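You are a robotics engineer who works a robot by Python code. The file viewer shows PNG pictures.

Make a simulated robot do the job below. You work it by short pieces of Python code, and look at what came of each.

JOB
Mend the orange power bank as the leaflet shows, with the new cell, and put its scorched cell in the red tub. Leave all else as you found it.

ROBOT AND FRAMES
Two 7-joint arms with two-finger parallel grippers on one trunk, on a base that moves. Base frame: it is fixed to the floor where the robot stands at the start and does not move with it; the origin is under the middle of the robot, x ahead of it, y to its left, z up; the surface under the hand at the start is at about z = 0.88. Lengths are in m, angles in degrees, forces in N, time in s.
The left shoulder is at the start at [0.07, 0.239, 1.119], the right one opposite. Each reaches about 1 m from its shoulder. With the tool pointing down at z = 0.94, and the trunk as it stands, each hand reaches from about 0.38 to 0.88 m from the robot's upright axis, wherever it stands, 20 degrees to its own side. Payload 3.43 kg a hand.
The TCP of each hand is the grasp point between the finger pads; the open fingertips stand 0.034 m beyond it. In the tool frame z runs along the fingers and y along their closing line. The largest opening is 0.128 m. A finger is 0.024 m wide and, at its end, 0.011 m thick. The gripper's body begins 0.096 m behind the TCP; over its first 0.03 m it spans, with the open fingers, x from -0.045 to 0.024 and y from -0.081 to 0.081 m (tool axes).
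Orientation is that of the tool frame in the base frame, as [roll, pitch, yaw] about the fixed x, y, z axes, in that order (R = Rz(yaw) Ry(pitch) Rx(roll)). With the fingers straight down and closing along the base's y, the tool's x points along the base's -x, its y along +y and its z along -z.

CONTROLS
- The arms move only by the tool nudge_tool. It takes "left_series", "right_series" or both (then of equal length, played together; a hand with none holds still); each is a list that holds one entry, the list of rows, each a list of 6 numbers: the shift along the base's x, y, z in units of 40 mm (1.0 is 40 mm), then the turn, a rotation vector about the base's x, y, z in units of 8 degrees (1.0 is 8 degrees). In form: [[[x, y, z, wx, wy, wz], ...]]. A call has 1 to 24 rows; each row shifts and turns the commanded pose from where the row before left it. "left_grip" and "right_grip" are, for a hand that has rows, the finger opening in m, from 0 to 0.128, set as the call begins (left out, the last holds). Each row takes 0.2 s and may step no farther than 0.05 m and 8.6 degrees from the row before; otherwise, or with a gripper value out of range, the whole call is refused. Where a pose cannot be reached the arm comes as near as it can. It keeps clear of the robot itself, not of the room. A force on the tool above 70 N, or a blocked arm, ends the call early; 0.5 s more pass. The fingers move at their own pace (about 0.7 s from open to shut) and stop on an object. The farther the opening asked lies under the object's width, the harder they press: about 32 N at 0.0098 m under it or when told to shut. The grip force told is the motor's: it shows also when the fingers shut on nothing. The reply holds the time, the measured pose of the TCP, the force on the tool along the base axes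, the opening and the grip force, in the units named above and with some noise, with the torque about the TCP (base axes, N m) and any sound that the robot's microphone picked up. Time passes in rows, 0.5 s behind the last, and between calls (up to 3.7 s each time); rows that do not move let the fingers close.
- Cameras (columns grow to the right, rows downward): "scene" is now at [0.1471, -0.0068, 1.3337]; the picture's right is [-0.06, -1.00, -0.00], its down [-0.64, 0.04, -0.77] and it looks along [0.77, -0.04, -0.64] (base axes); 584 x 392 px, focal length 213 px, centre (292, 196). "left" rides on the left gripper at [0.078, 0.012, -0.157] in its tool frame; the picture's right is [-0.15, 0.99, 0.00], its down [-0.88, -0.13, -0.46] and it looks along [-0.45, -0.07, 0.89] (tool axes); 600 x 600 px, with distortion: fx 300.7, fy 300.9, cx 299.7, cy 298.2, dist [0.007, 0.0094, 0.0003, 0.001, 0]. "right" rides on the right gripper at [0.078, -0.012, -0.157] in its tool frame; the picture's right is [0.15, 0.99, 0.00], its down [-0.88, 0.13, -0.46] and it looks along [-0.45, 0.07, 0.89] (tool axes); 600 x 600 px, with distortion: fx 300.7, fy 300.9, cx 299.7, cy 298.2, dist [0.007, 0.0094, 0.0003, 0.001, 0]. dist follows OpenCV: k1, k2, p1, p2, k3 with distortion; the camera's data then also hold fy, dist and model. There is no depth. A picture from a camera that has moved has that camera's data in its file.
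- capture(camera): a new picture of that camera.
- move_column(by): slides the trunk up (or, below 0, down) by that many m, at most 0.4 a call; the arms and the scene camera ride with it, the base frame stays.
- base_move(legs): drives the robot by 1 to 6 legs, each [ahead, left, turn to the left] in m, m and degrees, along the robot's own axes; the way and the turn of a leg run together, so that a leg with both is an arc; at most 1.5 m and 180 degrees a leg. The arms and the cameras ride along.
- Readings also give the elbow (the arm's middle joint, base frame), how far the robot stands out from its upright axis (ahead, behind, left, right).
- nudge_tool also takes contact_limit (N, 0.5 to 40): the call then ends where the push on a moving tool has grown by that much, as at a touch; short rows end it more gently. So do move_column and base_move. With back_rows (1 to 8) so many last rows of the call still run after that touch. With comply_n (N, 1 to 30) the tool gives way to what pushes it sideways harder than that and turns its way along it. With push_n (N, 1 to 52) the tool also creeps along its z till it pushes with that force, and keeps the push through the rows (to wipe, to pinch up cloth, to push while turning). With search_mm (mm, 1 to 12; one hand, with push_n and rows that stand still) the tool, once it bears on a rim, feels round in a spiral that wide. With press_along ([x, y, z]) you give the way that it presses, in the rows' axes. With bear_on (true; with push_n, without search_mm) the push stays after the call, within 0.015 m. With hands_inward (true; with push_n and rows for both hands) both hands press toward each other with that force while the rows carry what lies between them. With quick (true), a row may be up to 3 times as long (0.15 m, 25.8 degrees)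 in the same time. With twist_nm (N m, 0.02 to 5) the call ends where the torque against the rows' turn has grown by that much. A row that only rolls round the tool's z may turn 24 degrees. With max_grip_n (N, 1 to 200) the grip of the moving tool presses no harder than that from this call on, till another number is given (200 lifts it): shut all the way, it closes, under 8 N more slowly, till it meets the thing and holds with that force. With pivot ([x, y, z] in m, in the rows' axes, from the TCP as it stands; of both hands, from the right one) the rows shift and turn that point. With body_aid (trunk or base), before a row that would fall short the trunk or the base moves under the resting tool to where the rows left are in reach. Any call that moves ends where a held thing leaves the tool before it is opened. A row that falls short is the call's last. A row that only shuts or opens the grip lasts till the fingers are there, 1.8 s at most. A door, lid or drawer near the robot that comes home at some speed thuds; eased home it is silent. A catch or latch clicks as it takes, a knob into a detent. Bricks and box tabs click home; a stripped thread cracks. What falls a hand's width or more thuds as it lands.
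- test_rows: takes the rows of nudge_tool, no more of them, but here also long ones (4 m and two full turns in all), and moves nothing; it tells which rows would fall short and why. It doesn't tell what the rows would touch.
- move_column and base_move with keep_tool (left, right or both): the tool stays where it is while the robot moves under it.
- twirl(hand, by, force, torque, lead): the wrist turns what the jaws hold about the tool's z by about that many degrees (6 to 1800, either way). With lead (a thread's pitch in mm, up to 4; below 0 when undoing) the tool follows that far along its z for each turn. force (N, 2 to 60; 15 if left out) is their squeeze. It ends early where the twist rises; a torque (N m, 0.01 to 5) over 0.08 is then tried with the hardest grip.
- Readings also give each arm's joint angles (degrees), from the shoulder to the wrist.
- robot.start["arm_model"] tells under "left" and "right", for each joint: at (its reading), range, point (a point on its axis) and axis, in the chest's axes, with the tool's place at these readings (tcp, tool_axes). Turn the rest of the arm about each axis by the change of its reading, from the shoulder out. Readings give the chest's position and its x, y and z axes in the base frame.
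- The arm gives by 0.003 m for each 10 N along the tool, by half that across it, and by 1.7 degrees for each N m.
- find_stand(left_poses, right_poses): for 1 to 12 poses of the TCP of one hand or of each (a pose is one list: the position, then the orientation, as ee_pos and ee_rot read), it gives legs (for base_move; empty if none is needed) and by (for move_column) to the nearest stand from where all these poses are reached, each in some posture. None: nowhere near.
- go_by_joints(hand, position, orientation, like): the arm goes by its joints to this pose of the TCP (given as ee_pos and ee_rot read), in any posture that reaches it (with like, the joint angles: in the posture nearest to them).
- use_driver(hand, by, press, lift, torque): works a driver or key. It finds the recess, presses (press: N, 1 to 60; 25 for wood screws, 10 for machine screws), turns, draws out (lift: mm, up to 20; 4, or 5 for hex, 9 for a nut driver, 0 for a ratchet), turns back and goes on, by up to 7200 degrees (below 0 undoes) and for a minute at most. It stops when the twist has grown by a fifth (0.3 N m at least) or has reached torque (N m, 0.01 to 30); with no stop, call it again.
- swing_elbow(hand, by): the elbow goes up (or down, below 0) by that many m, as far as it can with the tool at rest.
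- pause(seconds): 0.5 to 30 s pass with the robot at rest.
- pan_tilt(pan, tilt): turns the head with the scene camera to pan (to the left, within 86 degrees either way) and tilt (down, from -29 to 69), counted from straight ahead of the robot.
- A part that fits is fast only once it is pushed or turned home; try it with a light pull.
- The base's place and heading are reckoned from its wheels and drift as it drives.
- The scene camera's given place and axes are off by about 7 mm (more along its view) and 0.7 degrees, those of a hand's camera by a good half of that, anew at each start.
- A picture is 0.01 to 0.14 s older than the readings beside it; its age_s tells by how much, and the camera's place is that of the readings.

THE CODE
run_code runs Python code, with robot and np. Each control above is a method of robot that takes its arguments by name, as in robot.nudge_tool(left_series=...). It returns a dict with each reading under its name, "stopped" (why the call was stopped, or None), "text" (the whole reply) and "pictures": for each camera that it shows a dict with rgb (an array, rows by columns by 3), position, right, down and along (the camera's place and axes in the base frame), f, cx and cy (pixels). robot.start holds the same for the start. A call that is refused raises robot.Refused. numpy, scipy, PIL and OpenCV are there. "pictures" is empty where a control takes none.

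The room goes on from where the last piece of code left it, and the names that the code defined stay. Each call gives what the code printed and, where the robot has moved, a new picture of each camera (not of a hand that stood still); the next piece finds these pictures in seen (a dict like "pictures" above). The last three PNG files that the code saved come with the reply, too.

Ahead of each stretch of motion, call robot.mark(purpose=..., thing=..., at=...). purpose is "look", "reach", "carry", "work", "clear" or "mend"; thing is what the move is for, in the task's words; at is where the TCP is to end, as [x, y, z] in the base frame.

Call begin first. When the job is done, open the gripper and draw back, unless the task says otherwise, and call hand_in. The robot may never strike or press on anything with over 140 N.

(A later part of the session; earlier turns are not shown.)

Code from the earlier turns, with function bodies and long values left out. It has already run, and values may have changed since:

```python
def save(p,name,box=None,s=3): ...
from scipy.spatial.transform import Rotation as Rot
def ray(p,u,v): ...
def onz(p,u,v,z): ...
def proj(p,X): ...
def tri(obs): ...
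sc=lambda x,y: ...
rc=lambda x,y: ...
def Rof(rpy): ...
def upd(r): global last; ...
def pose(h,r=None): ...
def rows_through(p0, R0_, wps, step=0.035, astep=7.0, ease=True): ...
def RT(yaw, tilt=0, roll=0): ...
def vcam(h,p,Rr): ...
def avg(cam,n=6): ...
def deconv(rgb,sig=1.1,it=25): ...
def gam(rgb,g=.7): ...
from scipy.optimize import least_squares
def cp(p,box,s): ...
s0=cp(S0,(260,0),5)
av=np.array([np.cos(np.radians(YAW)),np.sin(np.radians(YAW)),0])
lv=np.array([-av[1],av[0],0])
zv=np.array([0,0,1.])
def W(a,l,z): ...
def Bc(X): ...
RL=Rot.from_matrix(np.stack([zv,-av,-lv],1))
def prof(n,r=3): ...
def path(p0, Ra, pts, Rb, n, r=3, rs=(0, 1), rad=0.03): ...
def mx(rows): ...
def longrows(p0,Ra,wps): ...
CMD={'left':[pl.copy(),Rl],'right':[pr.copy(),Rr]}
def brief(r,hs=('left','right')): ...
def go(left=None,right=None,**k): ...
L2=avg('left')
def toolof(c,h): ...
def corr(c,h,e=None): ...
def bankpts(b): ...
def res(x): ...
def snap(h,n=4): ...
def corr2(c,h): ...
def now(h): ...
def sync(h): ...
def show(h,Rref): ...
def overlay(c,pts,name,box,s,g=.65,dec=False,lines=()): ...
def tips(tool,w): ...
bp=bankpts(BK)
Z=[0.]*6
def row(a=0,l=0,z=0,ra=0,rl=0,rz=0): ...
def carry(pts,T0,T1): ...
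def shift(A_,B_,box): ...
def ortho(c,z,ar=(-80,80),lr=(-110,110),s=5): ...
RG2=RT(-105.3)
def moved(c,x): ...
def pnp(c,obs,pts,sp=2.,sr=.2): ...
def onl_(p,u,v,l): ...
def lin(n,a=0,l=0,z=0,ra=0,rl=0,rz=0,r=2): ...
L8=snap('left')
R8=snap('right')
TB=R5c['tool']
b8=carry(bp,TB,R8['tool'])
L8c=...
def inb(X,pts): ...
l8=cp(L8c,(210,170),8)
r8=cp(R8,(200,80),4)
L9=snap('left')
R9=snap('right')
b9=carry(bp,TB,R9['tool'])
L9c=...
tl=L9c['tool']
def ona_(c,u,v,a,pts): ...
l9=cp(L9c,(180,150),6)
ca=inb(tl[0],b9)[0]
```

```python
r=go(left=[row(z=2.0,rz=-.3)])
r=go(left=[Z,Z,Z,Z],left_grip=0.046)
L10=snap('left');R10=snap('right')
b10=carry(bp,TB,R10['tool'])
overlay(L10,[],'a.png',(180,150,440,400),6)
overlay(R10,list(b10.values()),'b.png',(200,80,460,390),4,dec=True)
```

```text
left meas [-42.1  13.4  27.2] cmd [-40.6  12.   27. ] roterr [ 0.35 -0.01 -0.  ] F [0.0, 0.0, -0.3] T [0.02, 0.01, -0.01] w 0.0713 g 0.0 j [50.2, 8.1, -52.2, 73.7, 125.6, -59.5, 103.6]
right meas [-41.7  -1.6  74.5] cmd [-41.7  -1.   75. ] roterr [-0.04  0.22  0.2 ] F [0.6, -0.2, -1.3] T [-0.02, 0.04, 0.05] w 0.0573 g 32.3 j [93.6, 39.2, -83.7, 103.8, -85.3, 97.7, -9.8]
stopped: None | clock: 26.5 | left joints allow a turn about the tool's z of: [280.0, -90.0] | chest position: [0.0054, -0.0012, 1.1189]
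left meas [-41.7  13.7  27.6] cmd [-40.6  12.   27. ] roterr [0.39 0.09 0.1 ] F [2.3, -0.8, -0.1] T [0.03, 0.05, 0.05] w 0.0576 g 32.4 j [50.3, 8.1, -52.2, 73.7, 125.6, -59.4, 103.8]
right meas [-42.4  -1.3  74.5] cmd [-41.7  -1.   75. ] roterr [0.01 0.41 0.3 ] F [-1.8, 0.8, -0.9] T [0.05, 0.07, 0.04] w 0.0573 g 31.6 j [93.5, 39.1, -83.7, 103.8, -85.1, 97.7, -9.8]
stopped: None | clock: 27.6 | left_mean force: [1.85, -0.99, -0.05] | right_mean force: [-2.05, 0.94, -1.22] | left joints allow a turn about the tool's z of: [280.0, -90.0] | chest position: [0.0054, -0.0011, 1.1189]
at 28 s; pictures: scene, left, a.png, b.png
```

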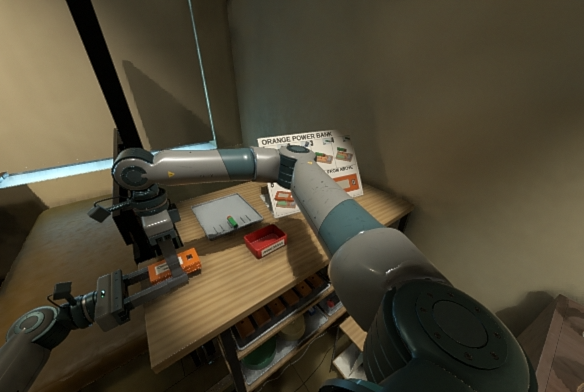

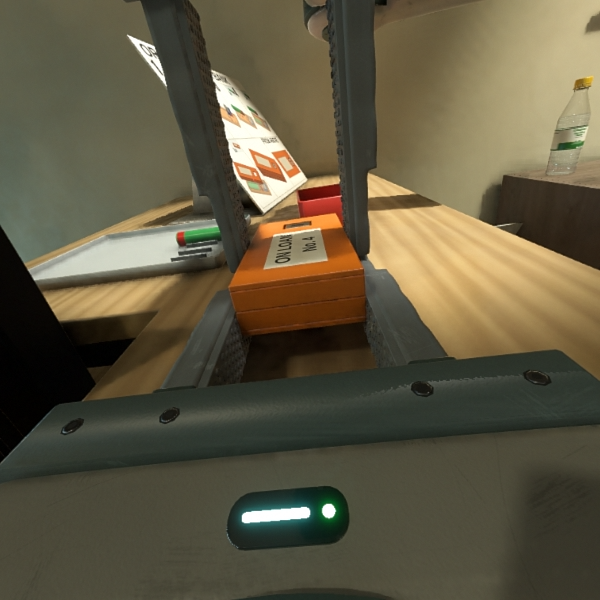

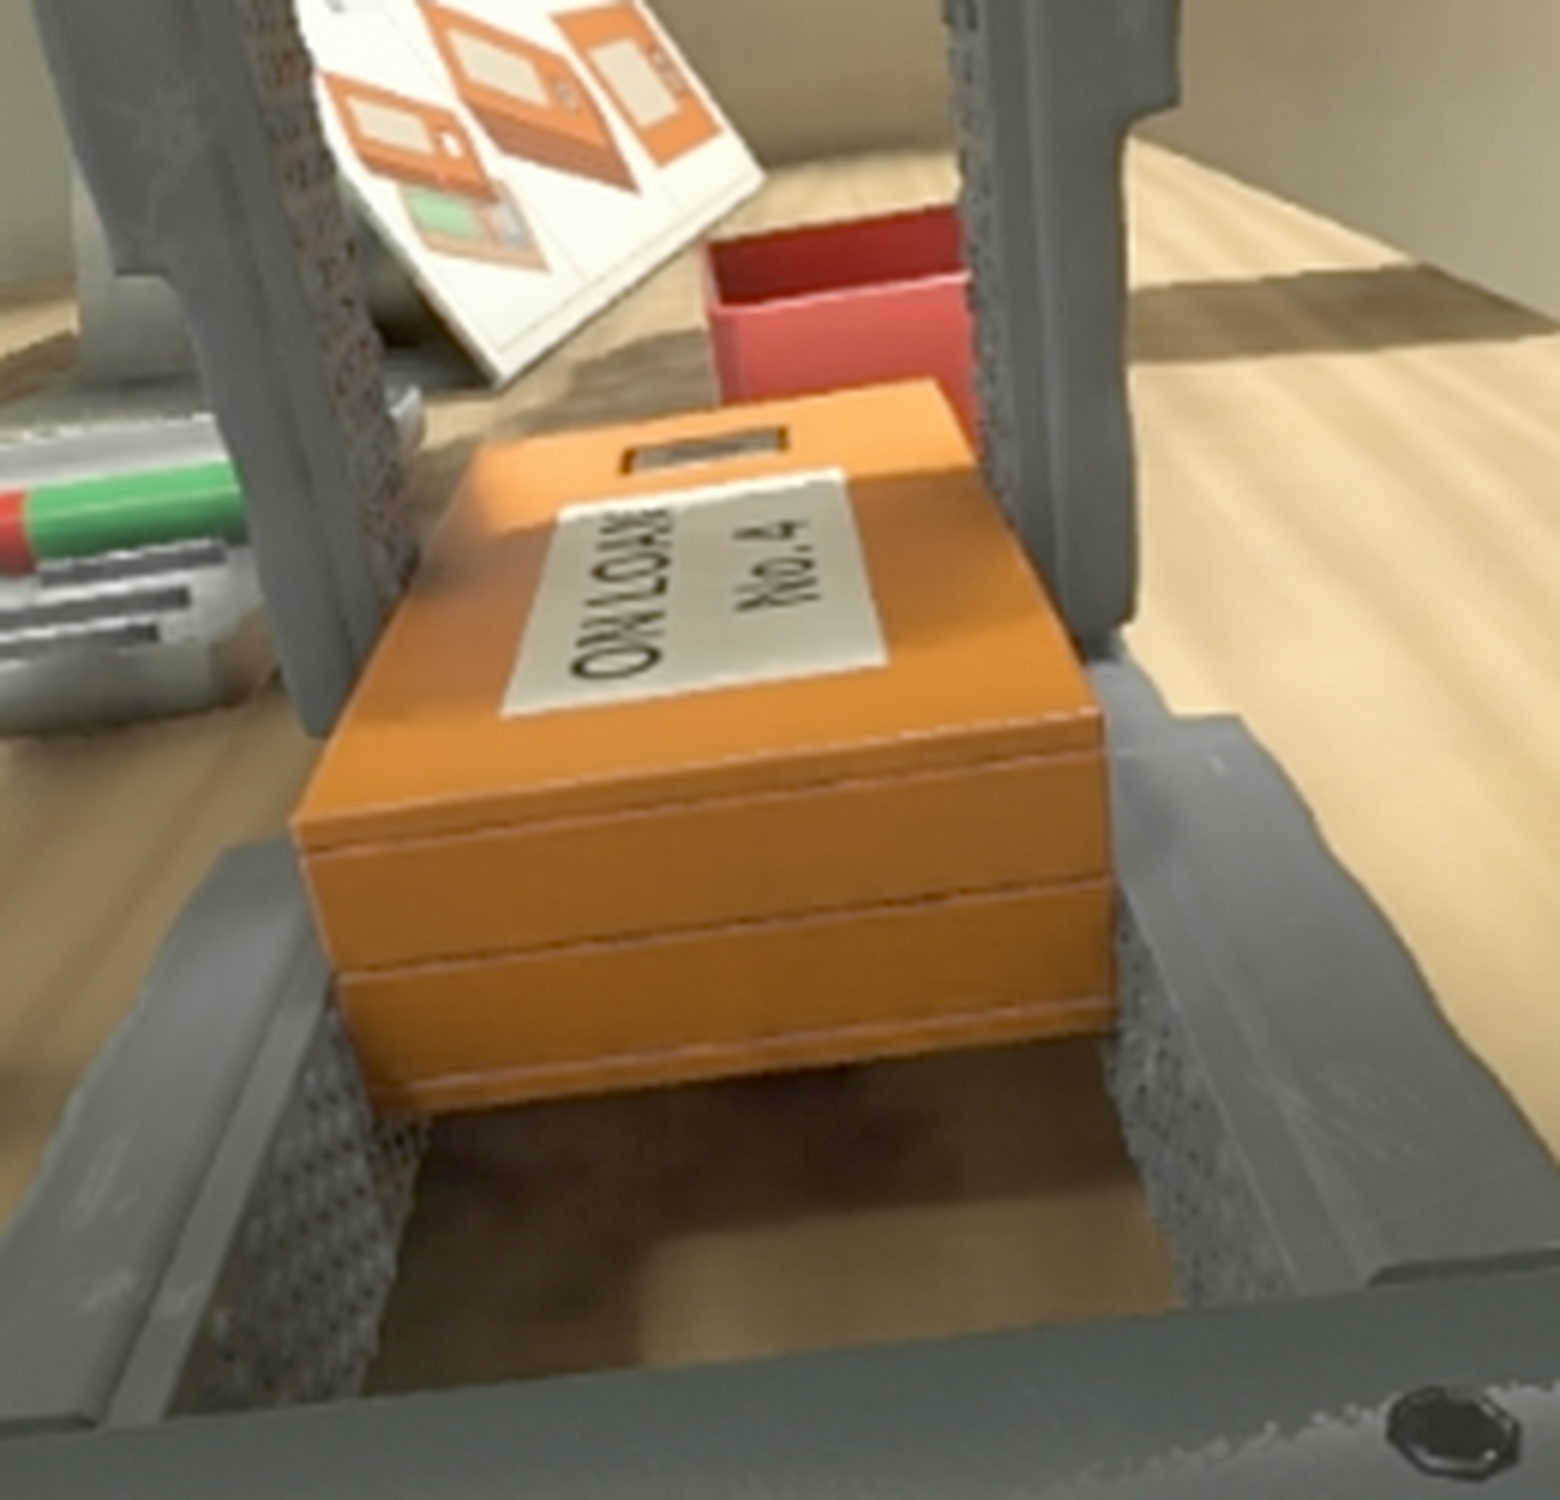

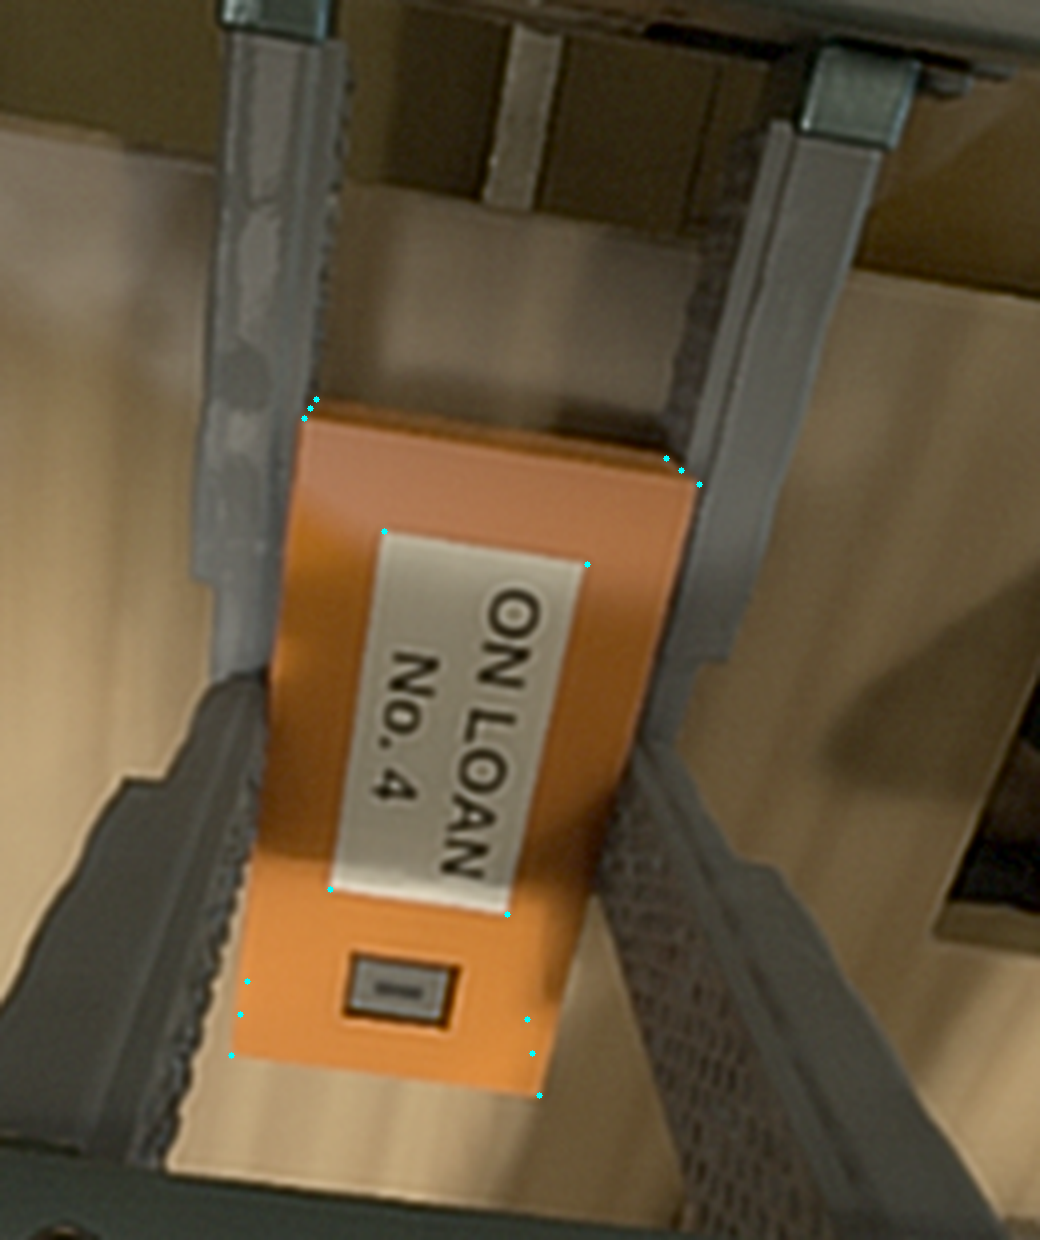

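```python
HOME=[CMD['right'][0].copy(),CMD['right'][1]]
robot.mark(purpose="work", thing="orange power bank's lid", at=W(-.042,-.001,.105).round(4).tolist())
r=go(right=[row(a=-.8,z=2),row(z=2.5),row(z=2.5),row(z=2.5),Z,Z,Z])
L11=snap('left');R11=snap('right')
overlay(L11,[],'a.png',(180,150,440,400),6)
overlay(R11,list(carry(bp,TB,R11['tool']).values()),'b.png',(200,80,460,390),4,dec=True)
```

```text
left meas [-42.4  13.7  27.2] cmd [-40.6  12.   27. ] roterr [ 0.39 -0.01 -0.  ] F [0.4, 1.1, -1.0] T [0.05, 0.03, 0.0] w 0.0576 g 32.4 j [50.3, 8.1, -52.2, 73.8, 125.6, -59.5, 103.8]
right meas [-42.3  -0.5  84.6] cmd [-42.5  -1.   84.5] roterr [-0.04  0.22  0.2 ] F [-0.5, 0.1, -0.9] T [-0.04, 0.0, -0.03] w 0.0573 g 31.9 j [94.4, 39.1, -83.2, 103.8, -84.5, 98.5, -9.6]
stopped: None | clock: 29.3 | left_mean force: [0.04, 0.08, -1.16] | right_mean force: [0.17, 0.01, -0.11] | right joints allow a turn about the tool's z of: [180.0, -160.0] | chest position: [0.0054, -0.0011, 1.1189] | heard: pop
at 29 s; pictures: scene, right, a.png, b.png
```

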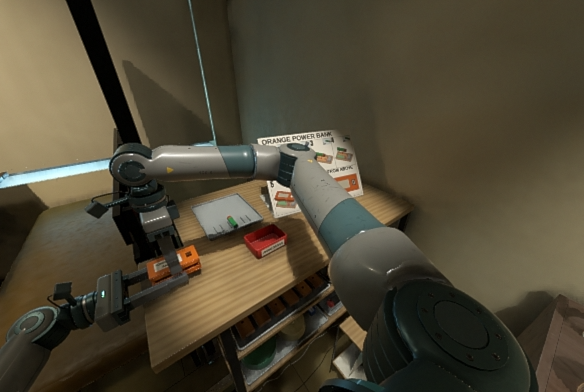

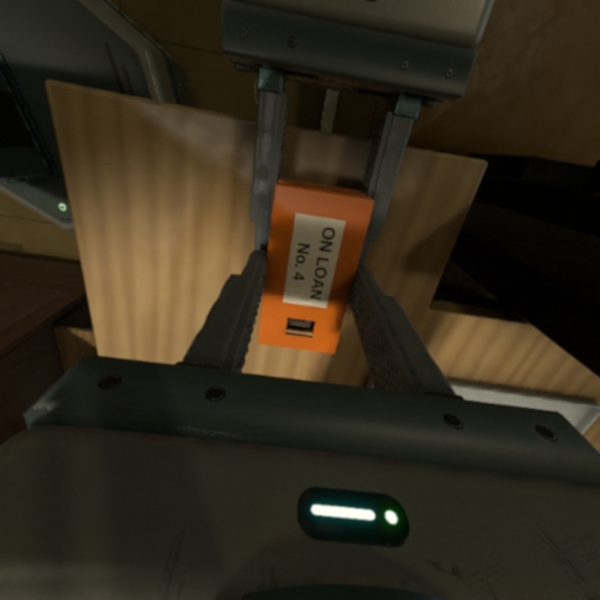

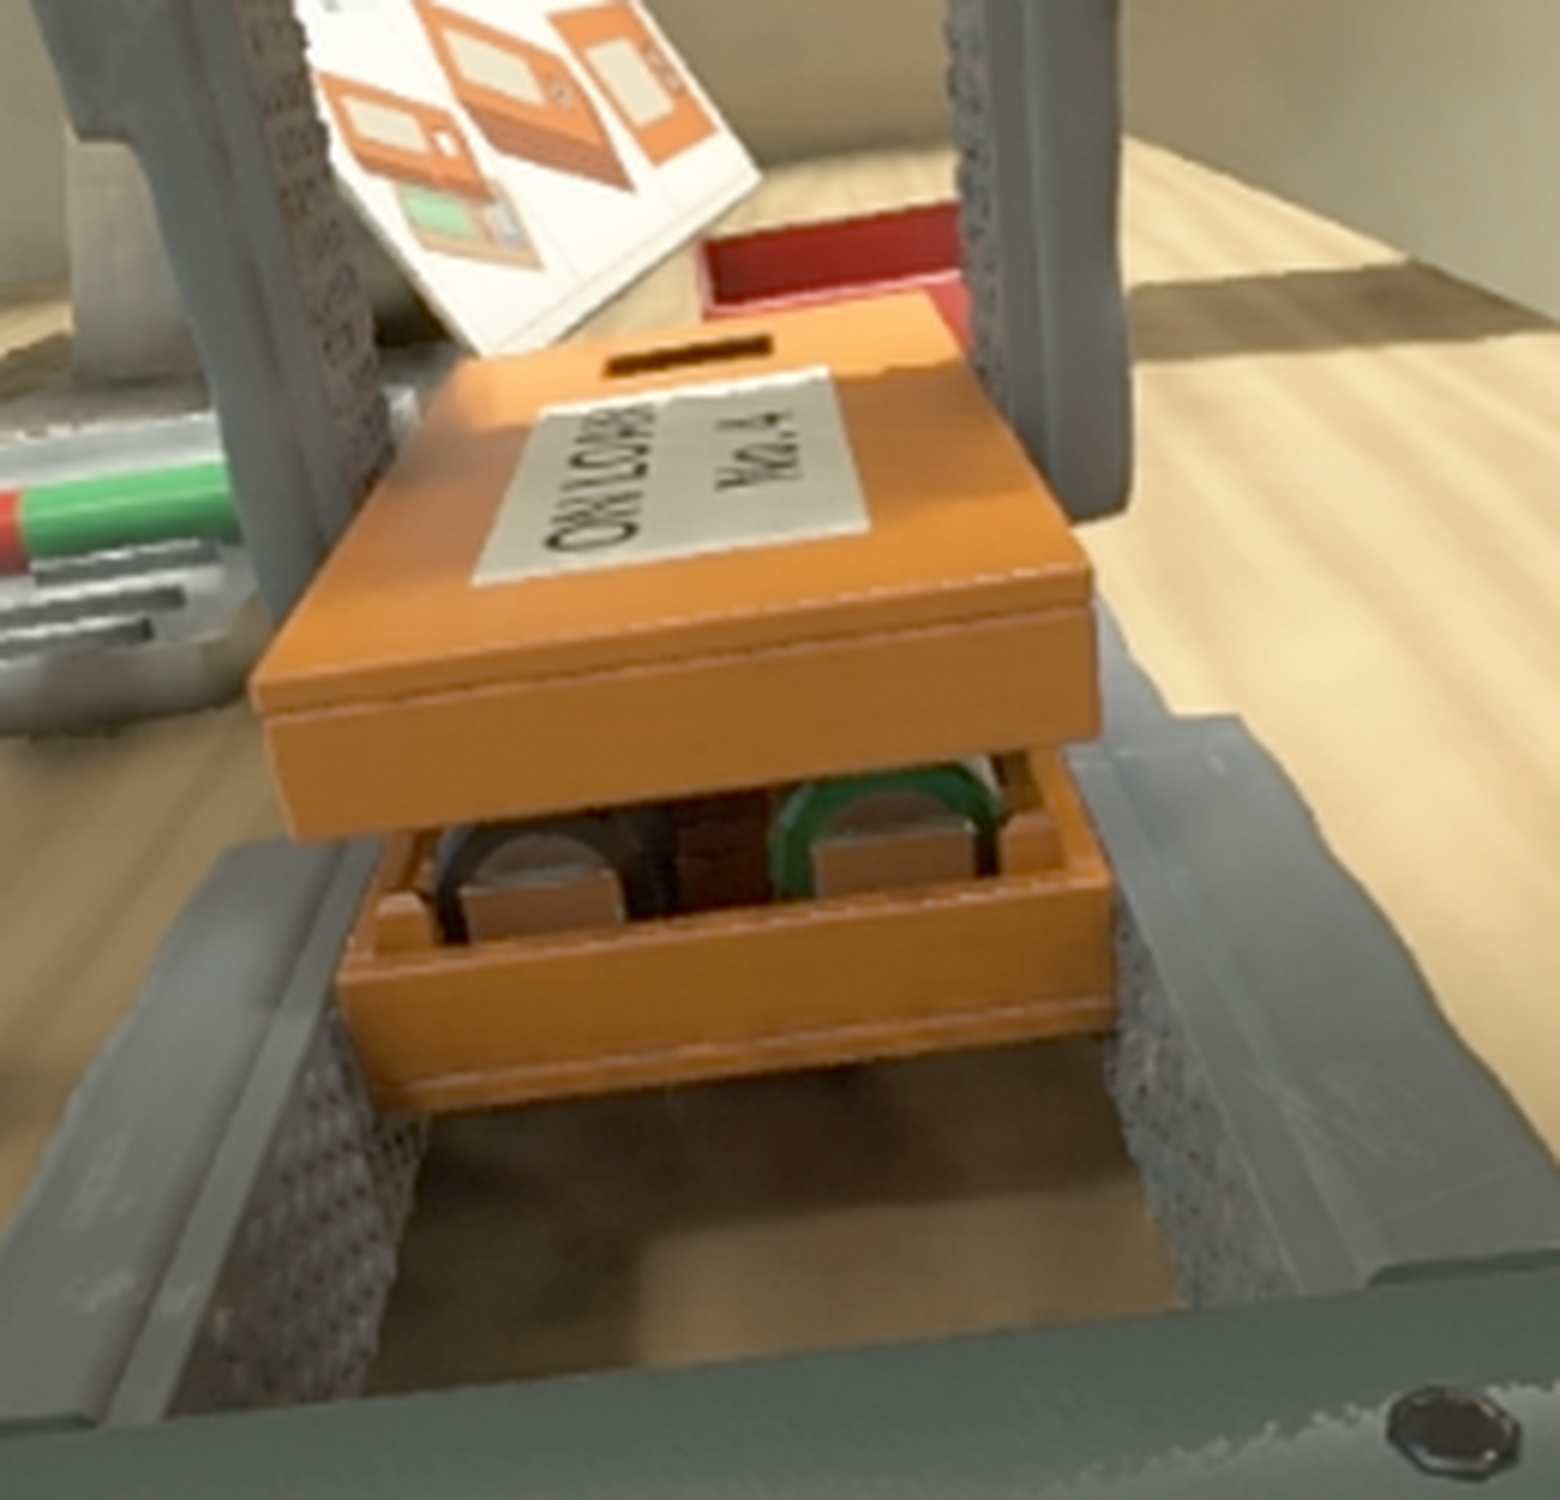

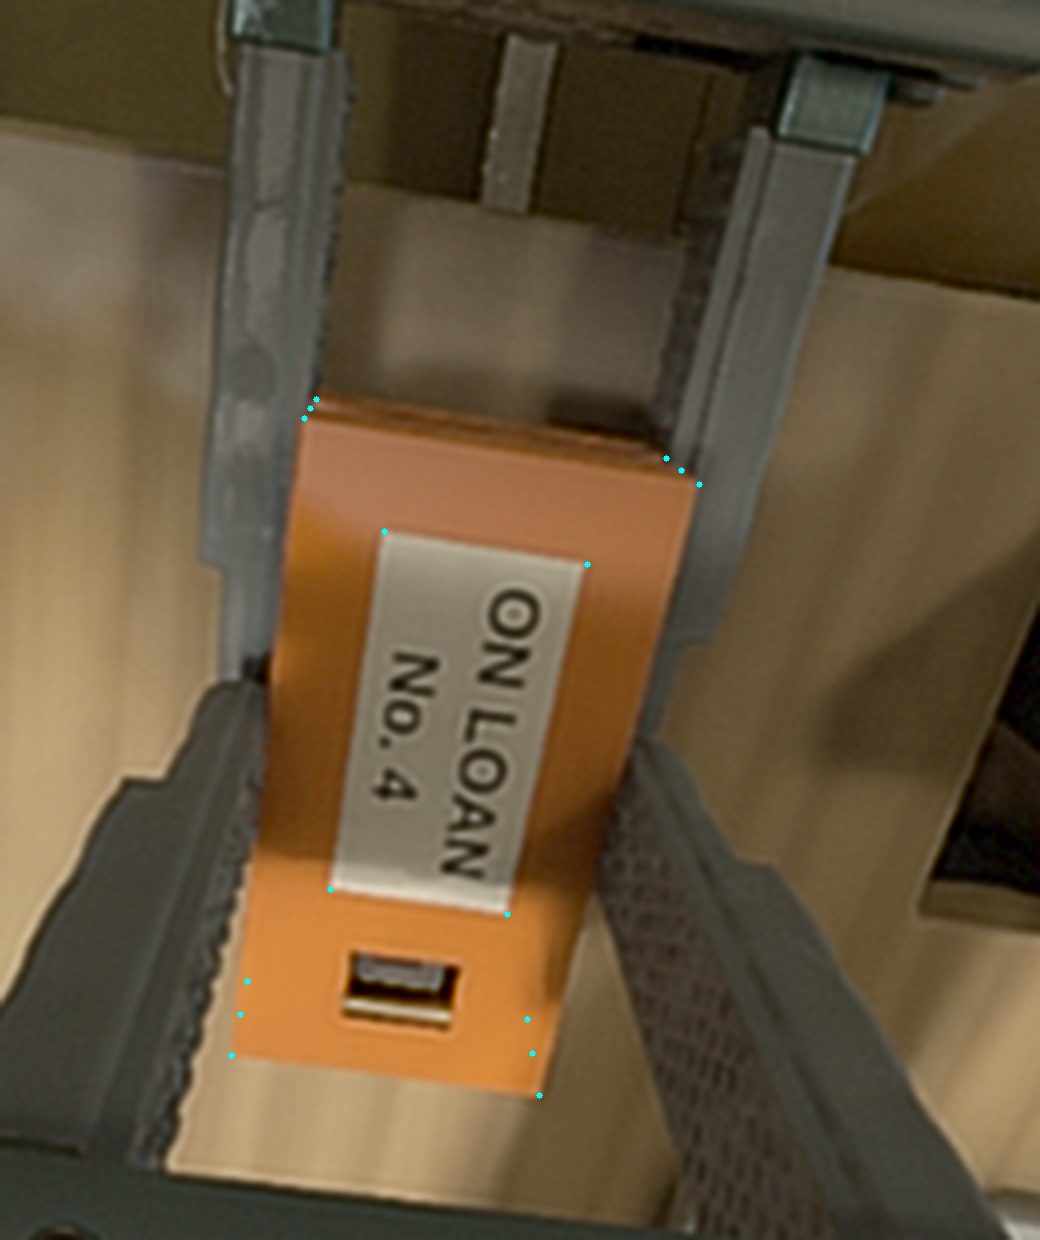

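```python
p,Rq=CMD['right']
LID=W(-.150,-.035,.039)
robot.mark(purpose="carry", thing="orange power bank's lid", at=LID.round(4).tolist())
rr=path(p,Rq,[p+zv*.022,W(-.150,-.035,.100),LID+zv*.005],None,13,rad=.02);print(mx(rr))
r=go(right=rr)
r=go(right=[row(z=-2),row(z=-1.5),row(z=-1.2),row(z=-1),row(z=-1),Z,Z],contact_limit=3)
show('right',RG2)
L12=snap('left',8);R12=snap('right',8)
overlay(L12,[],'a.png',(215,195,395,345),9)
overlay(R12,list(carry(bp,TB,R12['tool']).values()),'b.png',(240,110,600,390),4,dec=True)
```

```text
(np.float64(0.0178), np.float64(0.0))
left meas [-42.4  13.7  27.2] cmd [-40.6  12.   27. ] roterr [0.39 0.09 0.1 ] F [0.1, 0.1, -1.8] T [0.04, 0.0, 0.02] w 0.0576 g 32.0 j [50.2, 8.1, -52.2, 73.7, 125.6, -59.6, 103.7]
right meas [-150.4  -35.3   43.9] cmd [-150.  -35.   44.] roterr [-0.04  0.22  0.2 ] F [0.1, 0.0, -0.2] T [-0.01, 0.04, -0.02] w 0.0573 g 32.0 j [90.7, 46.1, -83.7, 126.3, -85.6, 95.3, 5.6]
stopped: None | clock: 33.0 | right joints allow a turn about the tool's z of: [160.0, -170.0] | chest position: [0.0051, -0.0013, 1.1192]
left meas [-42.4  13.6  27.2] cmd [-40.6  12.   27. ] roterr [0.39 0.09 0.1 ] F [0.2, -0.4, -1.8] T [-0.01, 0.01, -0.03] w 0.0576 g 31.7 j [50.2, 8.1, -52.2, 73.7, 125.6, -59.6, 103.7]
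right meas [-149.5  -35.7   38. ] cmd [-150.   -35.    37.3] roterr [-0.04  0.22  0.2 ] F [0.6, -0.3, 0.1] T [0.0, 0.01, -0.01] w 0.0573 g 31.6 j [90.1, 46.1, -84.0, 126.4, -86.4, 94.9, 5.6]
stopped: None | clock: 34.6 | left_mean force: [0.09, 0.36, -1.47] | right_mean force: [0.43, 0.2, -0.78] | right joints allow a turn about the tool's z of: [160.0, -170.0] | chest position: [0.0051, -0.0013, 1.1192]
right now [-150.3  -36.9   36.1] rot(a,l,z) [-0.04  0.15  0.08]
at 35 s; pictures: scene, right, a.png, b.png
```

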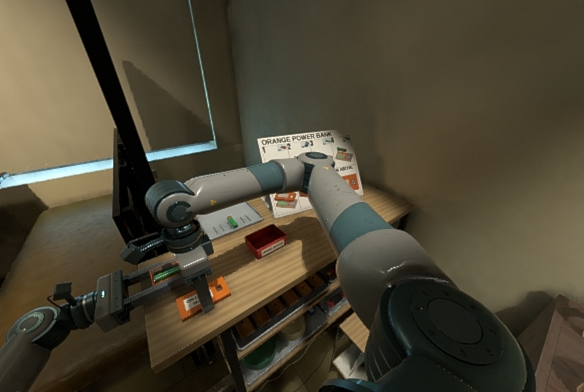

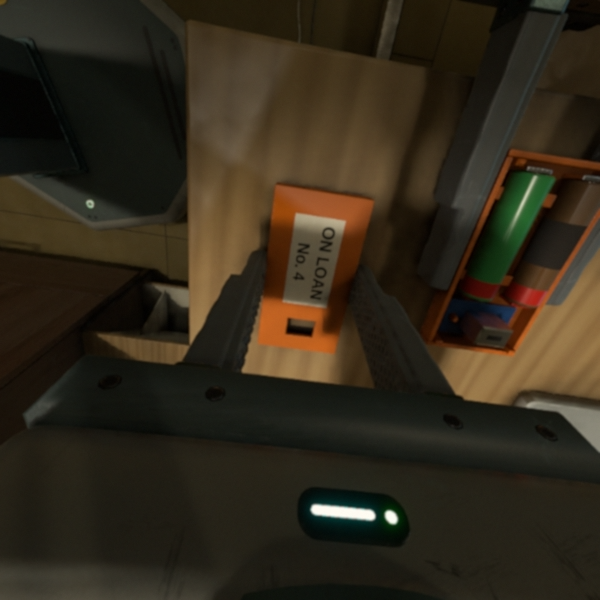

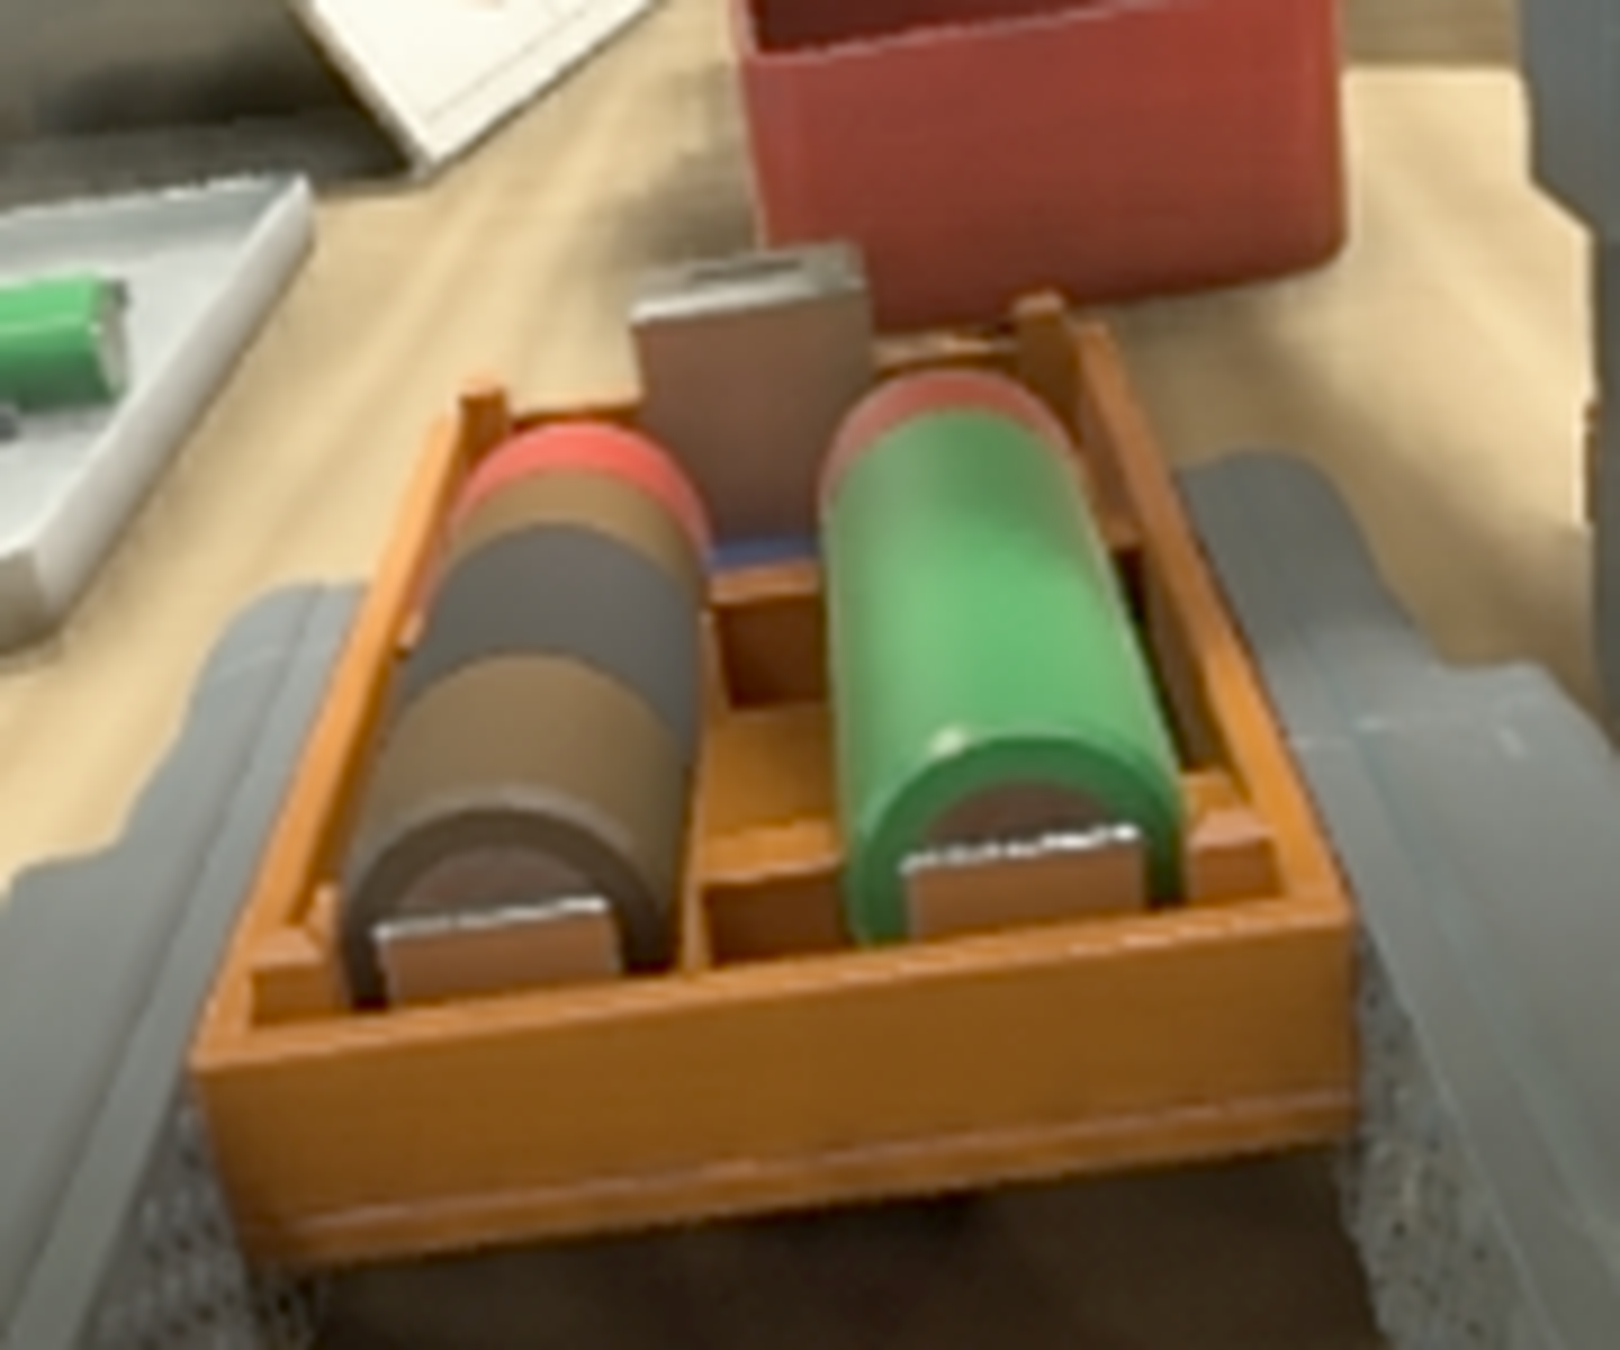

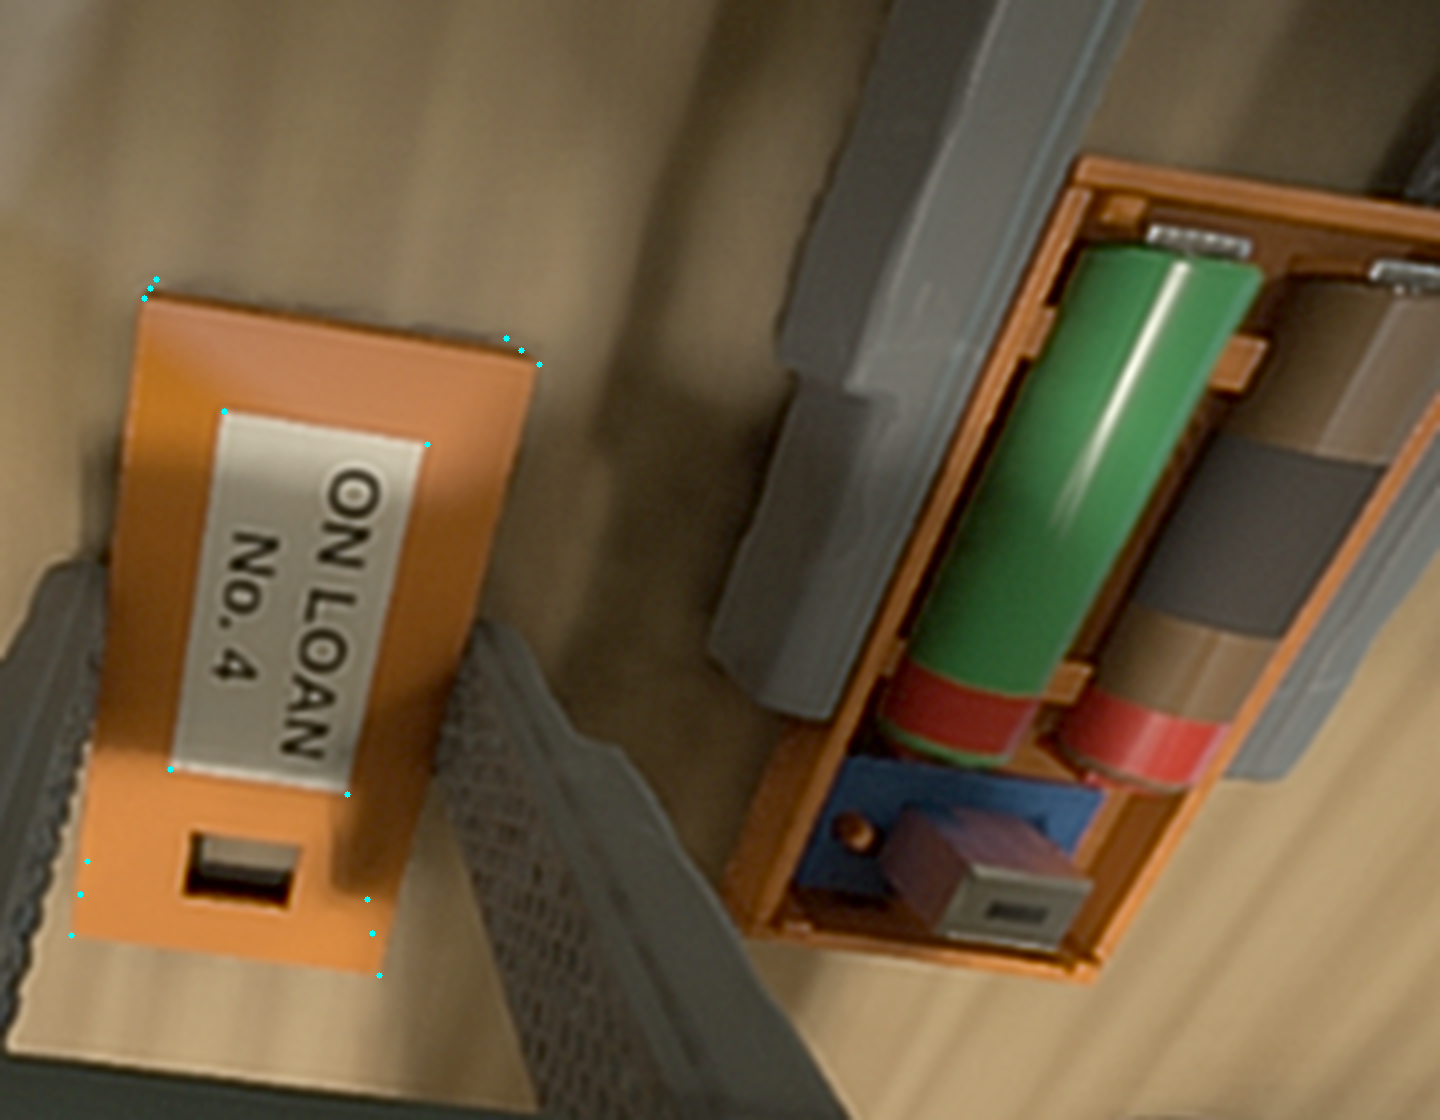

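```python
r=go(right=[row(z=-1),row(z=-1),Z,Z,Z],contact_limit=3)
# shell-frame cameras (mm/1000 in a,l,z of the shell), by free PnP
Wd,Ln,H,S=57.8,110.6,25.3,11.9
def model(Wd=Wd,Ln=Ln,H=H,S=S,lw=30.2,l1=41.7,l2_=-18.3):
    d={}
    for na,sa in(('N',-1),('F',1)):
        for nl,sl in(('L',1),('R',-1)):
            d[na+nl]=(sa*Wd/2,sl*Ln/2,H);d['b'+na+nl]=(sa*Wd/2,sl*Ln/2,0);d['s'+na+nl]=(sa*Wd/2,sl*Ln/2,S);d['l'+na+nl]=(sa*lw/2,l1 if sl>0 else l2_,H+.2)
    return {k:np.array(v) for k,v in d.items()}
M0=model()
AX=np.stack([av,lv,zv],1)
def objpose(c,obs,M=M0,guess=(-42,0,26),sr=.4,R0_=None):
    R0_=R0_ or Rot.identity()
    T=lambda x:(W(*(x[:3]/1000)),Rot.from_matrix(AX)*Rot.from_rotvec(x[3:],degrees=True)*R0_)
    def f(x):
        p,Rq=T(x);return np.r_[np.concatenate([(proj(c,p+Rq.apply(M[k])/1000)[0]-o_[1:])/.4 for k,o_ in obs.items()]),x[3:]/sr]
    s_=least_squares(f,np.r_[guess,0,0,0].astype(float));print('obj',s_.x.round(2),'rms',round(float(np.sqrt(np.mean(s_.fun[:-3]**2))*.4),2));return T(s_.x)
l10=cp(L10,(180,150),6);l12=cp(L12,(215,195),9)
obsL=dict(NL=l10(1102,709),FL=l10(290,822),NR=l10(934,376),FR=l10(482,448),bNL=l10(1118,1026),bFL=l10(375,1119),lNL=l10(888,663),lFL=l10(498,717),lNR=l10(842,466),lFR=l10(560,506),sNL=l12(1352,912),sFL=l12(190,1068),sNR=l12(1105,322),sFR=l12(432,421))
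TS=objpose(L12,obsL)
def inS(X,T=None):
    T=T or TS;return np.round(T[1].inv().apply(np.array(X)-T[0])*1000,1)
def hit(c,u,v,ax,val,T=None):
    T=T or TS;o_,d=ray(c,u,v);o_=T[1].inv().apply(o_-T[0])*1000;d=T[1].inv().apply(d);return np.round(o_+d*(val-o_[ax])/d[ax],1)
r12=cp(R12,(240,110),4)
TS12=objpose(R12,dict(sNL=r12(1085,157),sNR=r12(752,940),sFR=r12(1090,983),bNR=r12(722,888)))
def tri2(a,Ta,b,Tb):
    A_=np.zeros((3,3));b_=np.zeros(3);rs=[]
    for o2,T in((a,Ta),(b,Tb)):
        o_,d=ray(*o2);o_=T[1].inv().apply(o_-T[0])*1000;d=T[1].inv().apply(d);M=np.eye(3)-np.outer(d,d);A_+=M;b_+=M@o_;rs.append((o_,d))
    X=np.linalg.solve(A_,b_);return X.round(1),round(float(np.linalg.norm(np.cross(X-rs[0][0],rs[0][1]))),2)
print('plate top corners (green)',tri2(l12(1140,830),TS,r12(1148,234),TS12),tri2(l12(902,864),TS,r12(1250,247),TS12),'(scorched)',tri2(l12(606,903),TS,r12(1372,269),TS12))
print('port top',tri2(l12(866,285),TS,r12(972,863),TS12),tri2(l12(630,320),TS,r12(1092,882),TS12),tri2(l12(857,241),TS,r12(938,935),TS12))
print('post NL',tri2(l12(1230,818),TS,r12(1125,208),TS12))
for l_ in(48,49,50):print(l_,'cell top',hit(*l12(505,793),1,l_),'sides',hit(*l12(341,935),1,l_),hit(*l12(682,925),1,l_),'green',hit(*l12(1005,725),1,l_),hit(*l12(842,885),1,l_),hit(*l12(1186,850),1,l_))
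print('scorched top line',[hit(*r12(*q),2,20.5,TS12) for q in((1432,285),(1345,460),(1250,635),(1205,722),(1168,785))])
print('green top line',[hit(*r12(*q),2,20.5,TS12) for q in((1215,260),(1005,695),(978,752),(972,764))])
print('ribs',[hit(*l12(*q),2,11.5) for q in((715,885),(835,865),(720,835),(720,603),(725,575))])
```

```text
left meas [-42.4  13.6  27.2] cmd [-40.6  12.   27. ] roterr [0.39 0.19 0.2 ] F [1.1, -0.8, -0.9] T [0.0, -0.01, 0.0] w 0.0576 g 32.3 j [50.2, 8.1, -52.2, 73.6, 125.6, -59.6, 103.7]
right meas [-149.3  -35.4   38.3] cmd [-150.   -35.    35.3] roterr [-0.04  0.22  0.2 ] F [-0.4, 1.3, -0.2] T [0.02, 0.03, 0.0] w 0.0573 g 32.6 j [90.1, 46.0, -83.9, 126.3, -86.3, 95.0, 5.6]
stopped: stopped in row 3 (right hand): the force on the tool changed by as much as was asked; the commanded pose now lies on the row's line, as far along as the tool got | clock: 35.6 | right joints allow a turn about the tool's z of: [160.0, -170.0] | chest position: [0.0051, -0.0013, 1.1192] | stopped in row 3 (right hand): the force on the tool changed by as much as was asked; the commanded pose now lies on the row's line, as far along as the tool got
obj [-43.7   -2.01  26.56   0.15   0.25  -0.31] rms 0.4
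obj [-42.73  -4.44  23.52  -0.16   0.54  -0.45] rms 0.84
plate top corners (green) (array([-19.7,  48.8,  14.7]), 0.1) (array([-7.6, 49.2, 14.9]), 0.03) (scorched) (array([ 7.6, 49. , 14.8]), 0.02)
port top (array([ -9.5, -31.1,  23.8]), 0.12) (array([  8.5, -31.5,  23.8]), 0.09) (array([ -9.3, -43.3,  24.3]), 0.2)
post NL (array([-24.1,  50.8,  15.6]), 0.26)
48 cell top [11.6 48.  21.2] sides [21.5 48.  14.6] [ 4.1 48.  12.5] green [-13.6  48.   21.1] [-4.4 48.  13.6] [-21.9  48.   13. ]
49 cell top [11.5 49.  21.6] sides [21.3 49.  15. ] [ 4. 49. 13.] green [-13.5  49.   21.6] [-4.4 49.  14.1] [-21.8  49.   13.5]
50 cell top [11.3 50.  22.1] sides [21.  50.  15.5] [ 3.8 50.  13.5] green [-13.5  50.   22. ] [-4.5 50.  14.6] [-21.7  50.   14. ]
scorched top line [array([10. , 48.1, 20.5]), array([12.1, 28.5, 20.5]), array([13.2,  5.8, 20.5]), array([14.1, -6.7, 20.5]), array([ 14.1, -16.5,  20.5])]
green top line [array([-15.1,  47.1,  20.5]), array([-14.1,  -7.1,  20.5]), array([-13.9, -15.7,  20.5]), array([-13.9, -17.6,  20.5])]
ribs [array([ 2.6, 41.8, 11.5]), array([-3.9, 41.3, 11.5]), array([ 2.5, 35.6, 11.5]), array([ 3.1, -1.3, 11.5]), array([ 2.8, -6.7, 11.5])]
at 36 s; pictures: scene
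```

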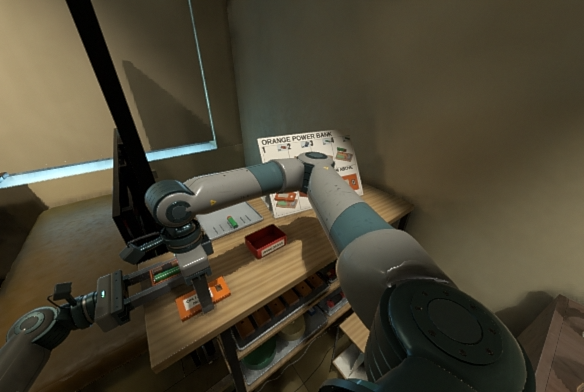

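```python
CMD['right'][0]=W(-.150,-.035,.0373);LIDCMD=[CMD['right'][0].copy(),CMD['right'][1]]
def az(c,u,v):
    o_,d=ray(c,u,v);return Bc(o_)[:2],np.array([d@av,d@lv])/np.hypot(d@av,d@lv)
def cross2(A_,B_):
    t_=np.linalg.solve(np.stack([A_[1],-B_[1]],1),B_[0]-A_[0]);return (A_[0]+t_[0]*A_[1]).round()
for q in((522,0),(592,0),(677,0)):print(cross2(az(L2,17,0),az(*s0(*q))),cross2(az(L2,120,225),az(*s0(*q))))
def SW(a,l,z): return TS[0]+TS[1].apply(np.array([a,l,z])/1000)
RG3=RT(-195.3)
p,Rq=CMD['right']
wps=[(p+zv*.06,None),(W(-.021,.013,.10),RG3),(W(-.021,.013,.075),None),(W(-.021,.013,.11),None),(W(-.09,-.25,.11),None),(W(-.09,-.25,.055),None),(W(-.09,-.25,.1),None),(W(.075,-.205,.09),RG2),(W(.075,-.205,.05),None)]
print(robot.test_rows(right_series=[longrows(p,Rq,wps)])['text'])
print('post apex',[hit(*l12(*q),1,l_) for q,l_ in(((250,972),53),((318,962),53),((285,930),51),((1228,812),51),((1272,840),53),((1040,290),-51),((480,375),-51))])
R13=snap('right',8)
overlay(R13,[],'a.png',(420,130,600,370),6,dec=True)
```

```text
[106.  43.] [104.  43.]
[125.  13.] [123.  13.]
[149. -26.] [146. -25.]
every row is in reach
post apex [array([25.2, 53. , 15.6]), array([21.7, 53. , 15.7]), array([23.5, 51. , 16.7]), array([-23.8,  51. ,  16.2]), array([-25.6,  53. ,  15.4]), array([-23.5, -51. ,  16.4]), array([ 23.6, -51. ,  16.2])]
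at 36 s; pictures: scene, a.png
```

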